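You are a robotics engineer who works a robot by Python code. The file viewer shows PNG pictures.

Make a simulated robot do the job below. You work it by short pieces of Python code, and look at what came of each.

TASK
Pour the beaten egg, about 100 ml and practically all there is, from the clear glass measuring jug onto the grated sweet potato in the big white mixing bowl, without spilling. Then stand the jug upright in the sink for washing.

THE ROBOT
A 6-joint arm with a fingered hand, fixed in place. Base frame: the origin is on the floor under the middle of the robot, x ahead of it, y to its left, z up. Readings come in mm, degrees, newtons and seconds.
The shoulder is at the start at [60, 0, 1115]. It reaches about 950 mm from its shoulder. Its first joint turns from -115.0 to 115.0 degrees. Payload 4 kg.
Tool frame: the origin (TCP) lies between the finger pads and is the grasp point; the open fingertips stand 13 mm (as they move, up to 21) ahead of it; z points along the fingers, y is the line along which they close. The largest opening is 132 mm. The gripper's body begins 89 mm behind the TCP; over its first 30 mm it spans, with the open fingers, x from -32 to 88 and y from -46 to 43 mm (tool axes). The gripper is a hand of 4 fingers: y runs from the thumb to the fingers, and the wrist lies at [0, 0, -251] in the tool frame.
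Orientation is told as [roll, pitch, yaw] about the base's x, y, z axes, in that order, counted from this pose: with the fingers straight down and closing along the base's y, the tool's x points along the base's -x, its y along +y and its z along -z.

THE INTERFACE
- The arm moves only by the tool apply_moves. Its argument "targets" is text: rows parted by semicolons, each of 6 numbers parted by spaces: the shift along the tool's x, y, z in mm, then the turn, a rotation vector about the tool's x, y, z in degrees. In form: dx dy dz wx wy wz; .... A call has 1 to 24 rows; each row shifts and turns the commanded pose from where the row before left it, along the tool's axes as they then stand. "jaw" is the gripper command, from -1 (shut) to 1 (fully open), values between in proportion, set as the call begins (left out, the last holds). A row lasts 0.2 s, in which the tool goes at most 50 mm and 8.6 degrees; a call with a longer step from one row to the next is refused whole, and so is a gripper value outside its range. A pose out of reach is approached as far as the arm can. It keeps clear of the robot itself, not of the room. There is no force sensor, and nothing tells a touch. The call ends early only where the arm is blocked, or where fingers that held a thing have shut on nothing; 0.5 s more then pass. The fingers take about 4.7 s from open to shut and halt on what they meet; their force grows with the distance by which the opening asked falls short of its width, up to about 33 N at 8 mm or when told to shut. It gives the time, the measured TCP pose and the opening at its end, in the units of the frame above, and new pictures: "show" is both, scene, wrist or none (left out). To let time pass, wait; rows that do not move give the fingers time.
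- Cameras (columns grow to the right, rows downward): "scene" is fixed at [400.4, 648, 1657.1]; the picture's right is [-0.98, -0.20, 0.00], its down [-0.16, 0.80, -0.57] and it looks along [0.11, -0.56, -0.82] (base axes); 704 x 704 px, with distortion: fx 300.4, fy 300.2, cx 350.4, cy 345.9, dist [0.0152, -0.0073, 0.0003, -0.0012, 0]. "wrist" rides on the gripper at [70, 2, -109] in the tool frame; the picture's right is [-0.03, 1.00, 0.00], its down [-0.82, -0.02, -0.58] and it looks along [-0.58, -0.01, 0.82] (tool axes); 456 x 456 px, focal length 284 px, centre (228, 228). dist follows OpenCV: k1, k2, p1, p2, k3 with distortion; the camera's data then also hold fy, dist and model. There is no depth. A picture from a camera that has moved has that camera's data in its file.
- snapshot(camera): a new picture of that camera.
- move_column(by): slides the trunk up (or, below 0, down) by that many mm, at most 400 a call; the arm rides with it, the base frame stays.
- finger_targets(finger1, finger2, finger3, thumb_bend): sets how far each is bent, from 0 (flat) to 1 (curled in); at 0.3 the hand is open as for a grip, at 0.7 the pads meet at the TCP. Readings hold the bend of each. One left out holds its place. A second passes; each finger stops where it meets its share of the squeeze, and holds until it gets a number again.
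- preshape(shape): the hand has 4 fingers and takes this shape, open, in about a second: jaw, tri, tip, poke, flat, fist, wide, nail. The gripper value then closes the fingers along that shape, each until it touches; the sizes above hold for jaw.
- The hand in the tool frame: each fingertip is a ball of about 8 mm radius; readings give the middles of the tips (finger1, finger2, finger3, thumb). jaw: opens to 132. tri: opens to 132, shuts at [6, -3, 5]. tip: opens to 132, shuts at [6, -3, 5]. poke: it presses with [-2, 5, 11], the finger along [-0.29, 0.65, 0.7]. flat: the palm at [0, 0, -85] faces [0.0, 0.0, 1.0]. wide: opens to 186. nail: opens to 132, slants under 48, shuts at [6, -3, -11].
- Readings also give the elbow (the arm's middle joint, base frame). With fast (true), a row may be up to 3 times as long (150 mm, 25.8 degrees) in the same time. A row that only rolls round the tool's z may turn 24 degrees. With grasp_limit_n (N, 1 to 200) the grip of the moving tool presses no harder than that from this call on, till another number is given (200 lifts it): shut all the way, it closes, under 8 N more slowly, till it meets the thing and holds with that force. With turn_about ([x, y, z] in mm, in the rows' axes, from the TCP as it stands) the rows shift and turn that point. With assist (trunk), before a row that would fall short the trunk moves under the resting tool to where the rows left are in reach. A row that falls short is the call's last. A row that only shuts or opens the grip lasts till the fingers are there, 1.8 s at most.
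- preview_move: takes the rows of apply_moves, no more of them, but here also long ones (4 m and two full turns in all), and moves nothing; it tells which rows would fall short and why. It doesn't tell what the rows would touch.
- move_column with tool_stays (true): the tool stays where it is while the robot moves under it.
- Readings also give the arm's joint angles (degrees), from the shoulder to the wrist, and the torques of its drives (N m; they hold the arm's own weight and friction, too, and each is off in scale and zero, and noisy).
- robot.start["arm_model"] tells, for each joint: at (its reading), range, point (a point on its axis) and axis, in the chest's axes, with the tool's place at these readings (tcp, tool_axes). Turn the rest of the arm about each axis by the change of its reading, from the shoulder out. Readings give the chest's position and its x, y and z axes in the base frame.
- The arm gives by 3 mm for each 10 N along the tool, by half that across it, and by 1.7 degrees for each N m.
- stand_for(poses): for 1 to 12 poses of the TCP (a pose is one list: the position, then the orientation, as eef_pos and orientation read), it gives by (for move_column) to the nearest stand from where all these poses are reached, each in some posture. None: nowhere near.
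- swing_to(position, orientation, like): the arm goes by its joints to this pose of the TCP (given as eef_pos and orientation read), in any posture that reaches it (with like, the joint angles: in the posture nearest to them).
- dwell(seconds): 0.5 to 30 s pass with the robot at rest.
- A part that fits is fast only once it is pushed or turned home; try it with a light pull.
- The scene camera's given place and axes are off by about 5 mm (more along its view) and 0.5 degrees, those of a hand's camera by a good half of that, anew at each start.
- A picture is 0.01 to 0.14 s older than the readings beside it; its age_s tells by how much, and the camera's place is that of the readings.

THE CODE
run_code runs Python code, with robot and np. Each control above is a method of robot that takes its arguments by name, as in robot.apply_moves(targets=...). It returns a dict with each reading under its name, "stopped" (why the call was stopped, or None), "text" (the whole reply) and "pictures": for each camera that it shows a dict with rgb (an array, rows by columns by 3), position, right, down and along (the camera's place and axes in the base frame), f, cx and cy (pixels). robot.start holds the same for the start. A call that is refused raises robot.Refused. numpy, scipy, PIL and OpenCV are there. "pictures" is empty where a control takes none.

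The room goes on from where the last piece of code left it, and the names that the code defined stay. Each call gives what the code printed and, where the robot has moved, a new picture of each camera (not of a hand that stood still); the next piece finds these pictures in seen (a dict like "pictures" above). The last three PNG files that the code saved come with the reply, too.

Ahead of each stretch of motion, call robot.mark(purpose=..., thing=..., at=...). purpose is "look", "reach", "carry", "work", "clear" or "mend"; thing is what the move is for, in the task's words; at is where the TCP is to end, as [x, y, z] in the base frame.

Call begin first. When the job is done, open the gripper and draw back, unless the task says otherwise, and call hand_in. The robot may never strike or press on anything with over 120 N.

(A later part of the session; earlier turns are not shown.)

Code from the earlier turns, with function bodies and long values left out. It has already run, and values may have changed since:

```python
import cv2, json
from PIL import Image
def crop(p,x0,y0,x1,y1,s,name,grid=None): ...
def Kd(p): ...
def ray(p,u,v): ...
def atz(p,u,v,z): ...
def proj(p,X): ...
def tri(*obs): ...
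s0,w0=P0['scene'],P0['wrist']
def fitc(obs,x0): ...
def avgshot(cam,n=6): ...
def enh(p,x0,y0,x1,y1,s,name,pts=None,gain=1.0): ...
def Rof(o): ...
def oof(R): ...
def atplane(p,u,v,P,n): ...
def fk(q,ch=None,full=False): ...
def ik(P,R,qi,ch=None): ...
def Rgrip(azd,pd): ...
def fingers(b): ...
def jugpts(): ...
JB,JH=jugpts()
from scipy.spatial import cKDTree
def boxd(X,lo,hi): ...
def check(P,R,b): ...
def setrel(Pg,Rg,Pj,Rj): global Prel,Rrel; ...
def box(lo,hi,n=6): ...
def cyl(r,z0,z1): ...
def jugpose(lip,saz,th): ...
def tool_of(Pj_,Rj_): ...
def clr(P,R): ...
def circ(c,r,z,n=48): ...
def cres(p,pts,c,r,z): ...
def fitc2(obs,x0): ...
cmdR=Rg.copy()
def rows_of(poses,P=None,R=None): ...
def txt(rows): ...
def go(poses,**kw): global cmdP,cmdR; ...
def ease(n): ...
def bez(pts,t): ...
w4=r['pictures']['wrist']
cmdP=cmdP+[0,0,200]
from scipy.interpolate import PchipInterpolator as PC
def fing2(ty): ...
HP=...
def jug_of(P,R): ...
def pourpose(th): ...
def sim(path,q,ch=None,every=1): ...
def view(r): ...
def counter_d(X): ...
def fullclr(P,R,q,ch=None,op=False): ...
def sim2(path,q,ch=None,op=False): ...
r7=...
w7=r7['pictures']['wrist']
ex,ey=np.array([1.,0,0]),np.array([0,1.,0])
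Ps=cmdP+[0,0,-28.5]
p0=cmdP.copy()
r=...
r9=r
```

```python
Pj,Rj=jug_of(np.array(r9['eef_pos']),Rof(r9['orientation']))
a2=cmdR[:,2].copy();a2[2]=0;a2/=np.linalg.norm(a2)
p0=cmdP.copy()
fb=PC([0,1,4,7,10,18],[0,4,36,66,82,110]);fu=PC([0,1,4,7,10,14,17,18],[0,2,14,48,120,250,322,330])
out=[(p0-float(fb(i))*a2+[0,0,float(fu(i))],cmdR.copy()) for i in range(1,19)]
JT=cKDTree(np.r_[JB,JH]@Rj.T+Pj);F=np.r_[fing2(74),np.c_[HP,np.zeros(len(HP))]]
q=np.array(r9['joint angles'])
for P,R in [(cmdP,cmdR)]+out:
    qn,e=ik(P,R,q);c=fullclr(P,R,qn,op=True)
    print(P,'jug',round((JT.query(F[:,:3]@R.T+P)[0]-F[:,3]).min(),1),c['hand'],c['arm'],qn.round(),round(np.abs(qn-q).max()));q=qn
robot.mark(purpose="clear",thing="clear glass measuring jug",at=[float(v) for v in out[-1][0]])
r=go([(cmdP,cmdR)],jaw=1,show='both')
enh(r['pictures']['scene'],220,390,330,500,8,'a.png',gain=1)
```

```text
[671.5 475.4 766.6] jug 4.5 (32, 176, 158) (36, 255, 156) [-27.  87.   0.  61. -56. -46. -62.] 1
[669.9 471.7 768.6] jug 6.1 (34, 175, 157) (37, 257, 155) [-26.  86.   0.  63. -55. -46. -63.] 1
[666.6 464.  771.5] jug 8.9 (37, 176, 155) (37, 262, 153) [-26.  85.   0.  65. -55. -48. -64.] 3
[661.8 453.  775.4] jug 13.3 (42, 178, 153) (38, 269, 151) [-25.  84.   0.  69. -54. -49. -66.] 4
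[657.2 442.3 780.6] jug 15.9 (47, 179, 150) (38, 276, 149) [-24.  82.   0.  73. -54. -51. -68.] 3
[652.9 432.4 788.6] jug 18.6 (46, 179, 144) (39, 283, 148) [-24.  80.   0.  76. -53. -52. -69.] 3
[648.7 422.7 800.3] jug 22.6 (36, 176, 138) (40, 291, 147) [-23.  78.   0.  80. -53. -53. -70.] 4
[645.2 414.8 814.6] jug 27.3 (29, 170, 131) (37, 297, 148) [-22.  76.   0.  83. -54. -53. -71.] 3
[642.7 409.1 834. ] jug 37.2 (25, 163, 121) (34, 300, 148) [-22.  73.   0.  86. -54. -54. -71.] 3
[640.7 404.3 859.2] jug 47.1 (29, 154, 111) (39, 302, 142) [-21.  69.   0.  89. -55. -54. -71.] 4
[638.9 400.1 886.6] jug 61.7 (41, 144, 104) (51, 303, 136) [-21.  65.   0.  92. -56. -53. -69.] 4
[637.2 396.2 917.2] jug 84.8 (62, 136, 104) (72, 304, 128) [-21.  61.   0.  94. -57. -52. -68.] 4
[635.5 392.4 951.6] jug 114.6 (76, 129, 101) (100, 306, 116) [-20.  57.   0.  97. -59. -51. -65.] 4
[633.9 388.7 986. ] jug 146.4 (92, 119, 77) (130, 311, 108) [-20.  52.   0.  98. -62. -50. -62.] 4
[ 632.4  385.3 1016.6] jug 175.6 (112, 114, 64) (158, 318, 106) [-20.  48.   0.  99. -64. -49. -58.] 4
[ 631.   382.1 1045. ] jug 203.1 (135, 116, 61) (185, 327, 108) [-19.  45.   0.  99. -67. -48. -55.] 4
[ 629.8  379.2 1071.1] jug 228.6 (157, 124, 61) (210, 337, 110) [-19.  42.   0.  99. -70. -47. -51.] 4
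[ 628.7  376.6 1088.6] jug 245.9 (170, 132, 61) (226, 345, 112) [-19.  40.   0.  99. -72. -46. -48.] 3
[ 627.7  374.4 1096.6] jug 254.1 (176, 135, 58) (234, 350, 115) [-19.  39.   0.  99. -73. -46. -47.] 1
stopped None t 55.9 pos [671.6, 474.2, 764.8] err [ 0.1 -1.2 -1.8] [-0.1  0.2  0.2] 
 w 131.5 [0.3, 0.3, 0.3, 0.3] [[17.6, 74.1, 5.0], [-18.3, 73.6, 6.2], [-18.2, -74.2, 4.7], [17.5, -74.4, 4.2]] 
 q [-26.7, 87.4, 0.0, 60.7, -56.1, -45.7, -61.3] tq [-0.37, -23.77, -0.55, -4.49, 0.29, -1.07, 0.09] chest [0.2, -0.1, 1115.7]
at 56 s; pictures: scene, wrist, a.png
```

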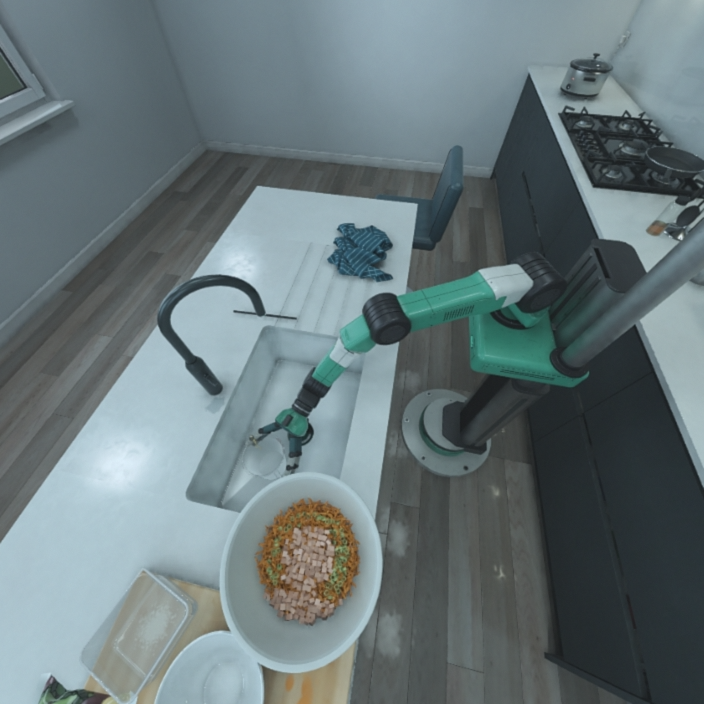

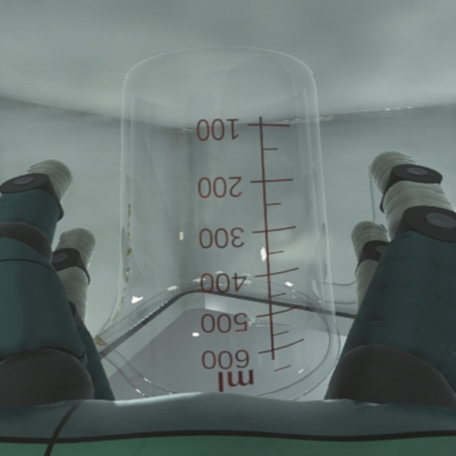

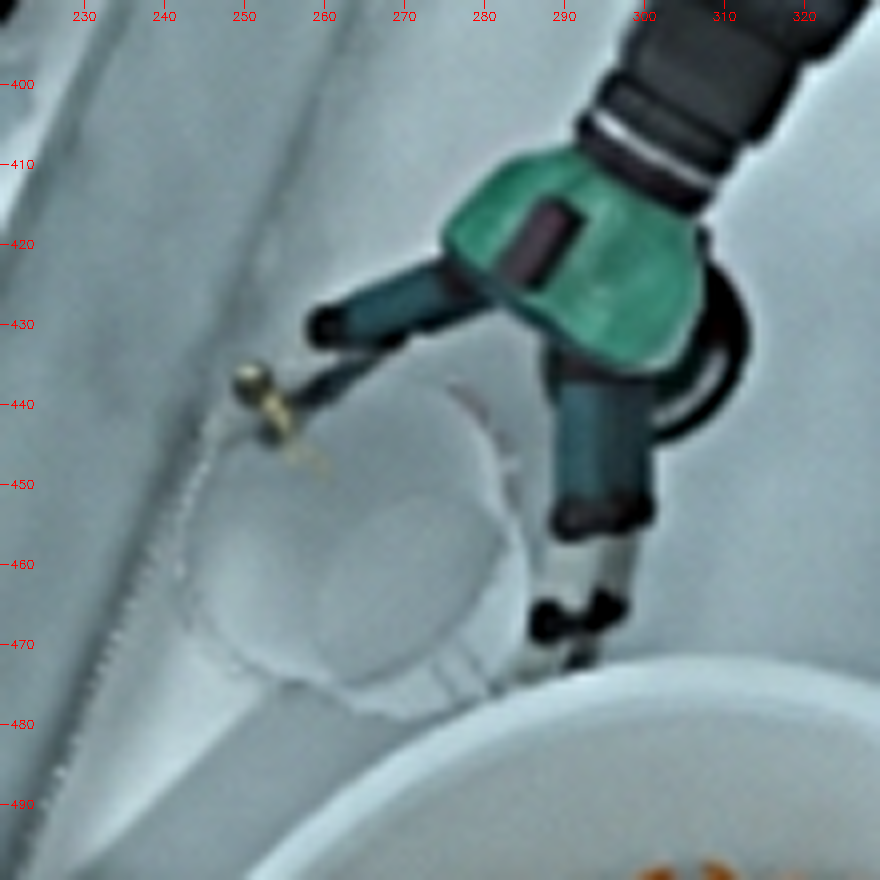

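```python
print(robot.preview_move(targets=txt(rows_of(out)))['text'])
robot.mark(purpose="clear",thing="clear glass measuring jug",at=[float(v) for v in out[-1][0]])
r=go(out,show='both')
sE=r['pictures']['scene']
enh(sE,220,390,330,500,8,'a.png',np.r_[circ(Pj,55,Pj[2]+119.5,16),circ(Pj,39,Pj[2],12)],gain=1.5)
d=np.abs(sE['rgb'].astype(int)-s0['rgb'].astype(int)).max(2)
Image.fromarray(np.clip(d*5,0,255).astype(np.uint8)).resize((1056,1056)).save('b.png')
crop(sE,140,380,440,704,3,'c.png')
```

```text
every row is in reach
fingertips at the last pose, as now bent (base frame): [[559.0, 402.0, 1078.0], [565.0, 415.0, 1110.0], [700.0, 355.0, 1110.0], [695.0, 343.0, 1077.0]]
stopped None t 59.8 pos [625.7, 373.4, 1093.9] err [-2.  -1.  -2.7] [-0.2  0.2  0.1] 
 w 131.6 [0.3, 0.3, 0.3, 0.3] [[17.6, 74.1, 5.0], [-18.3, 73.6, 6.2], [-18.2, -74.2, 4.7], [17.5, -74.4, 4.2]] 
 q [-18.7, 39.3, 0.0, 99.7, -72.4, -46.0, -47.1] tq [-0.47, -18.86, -0.37, -4.85, 0.53, -0.98, 0.06] chest [0.2, -0.1, 1115.6]
at 60 s; pictures: scene, wrist, a.png, b.png, c.png
```

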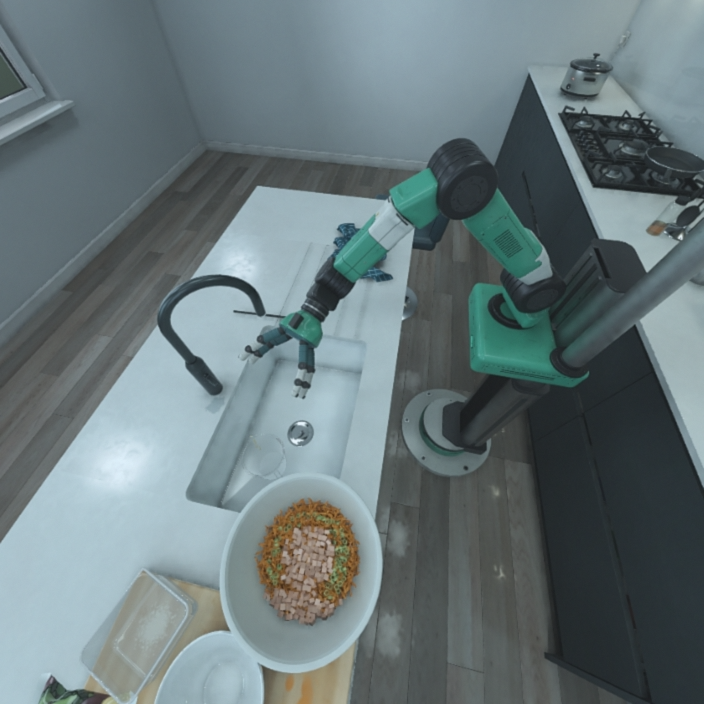

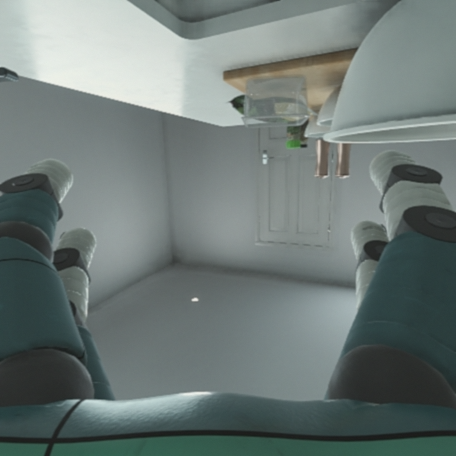

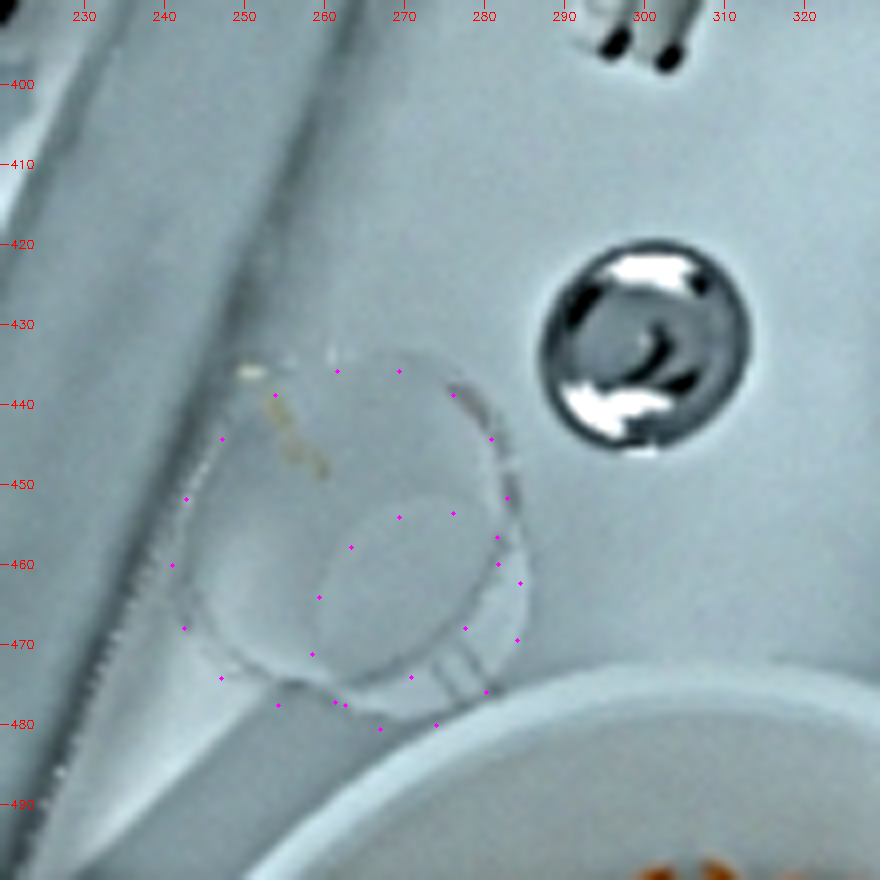

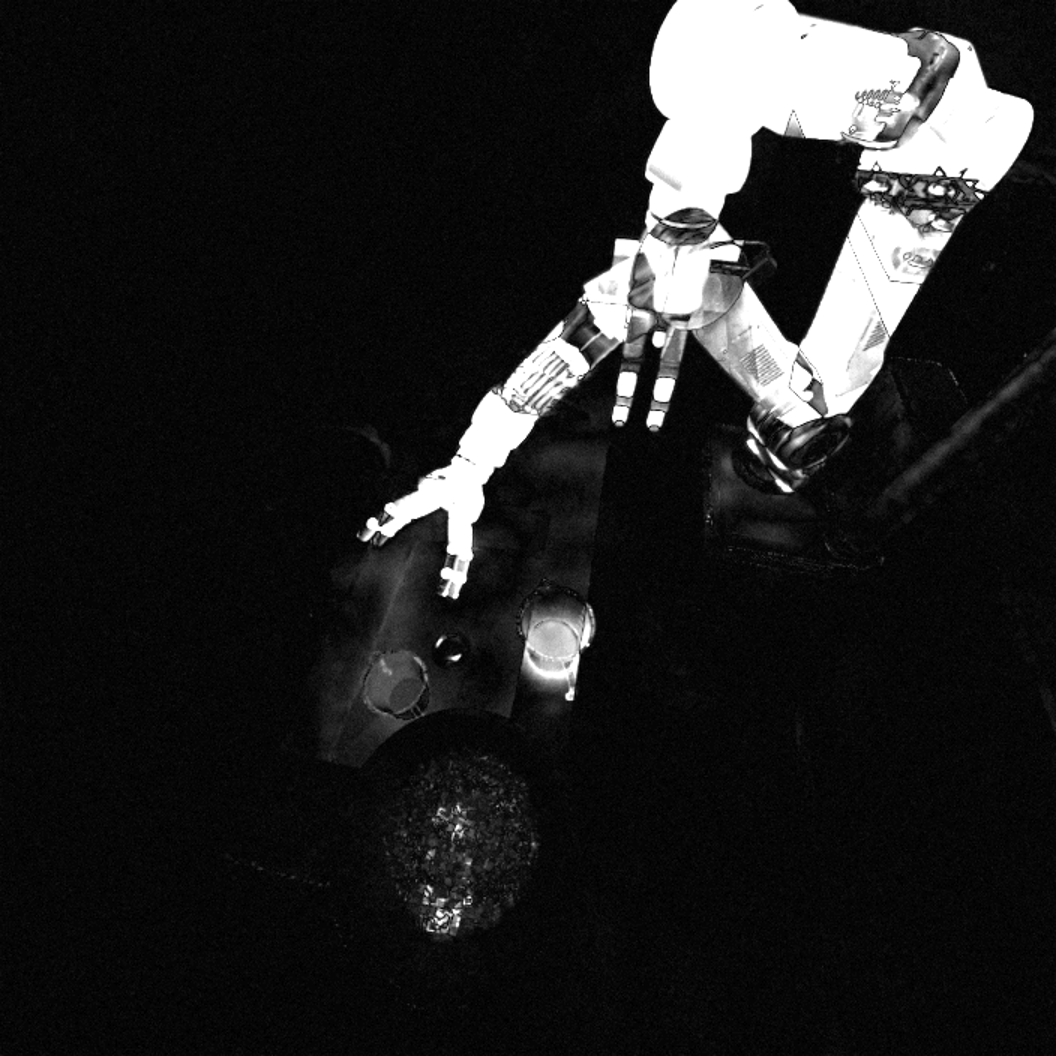

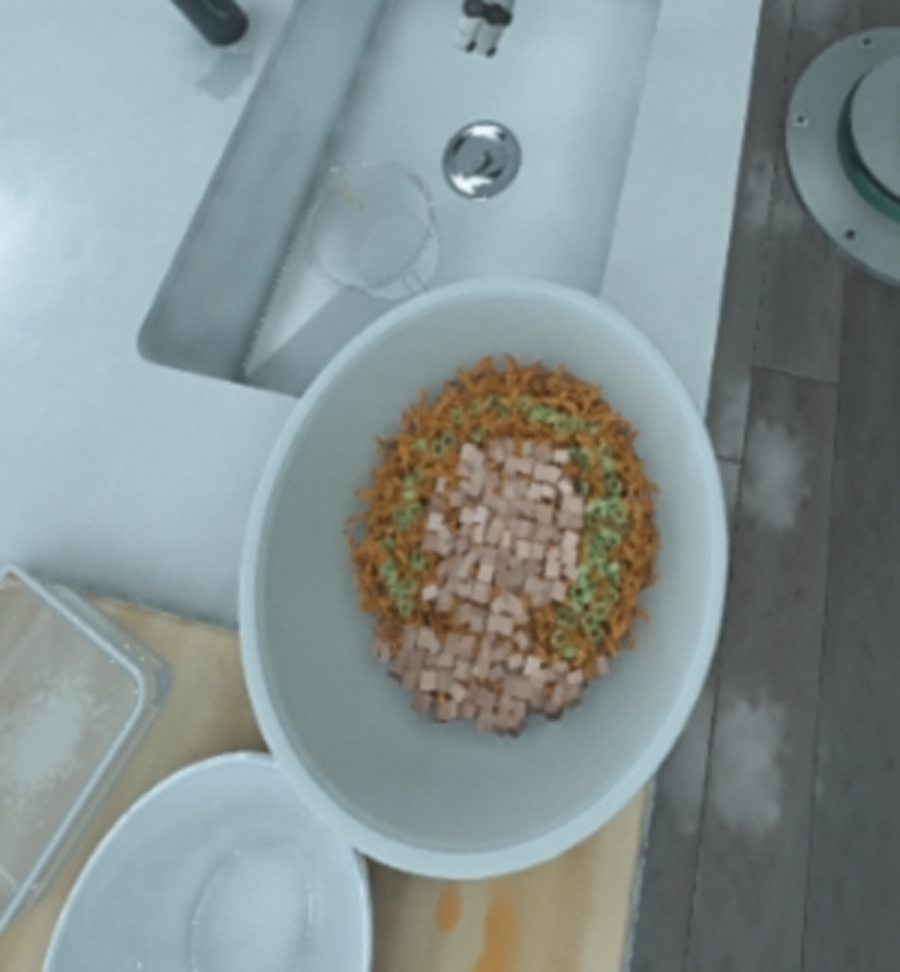

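Request:
hand_in()

```text
Handed in.
```

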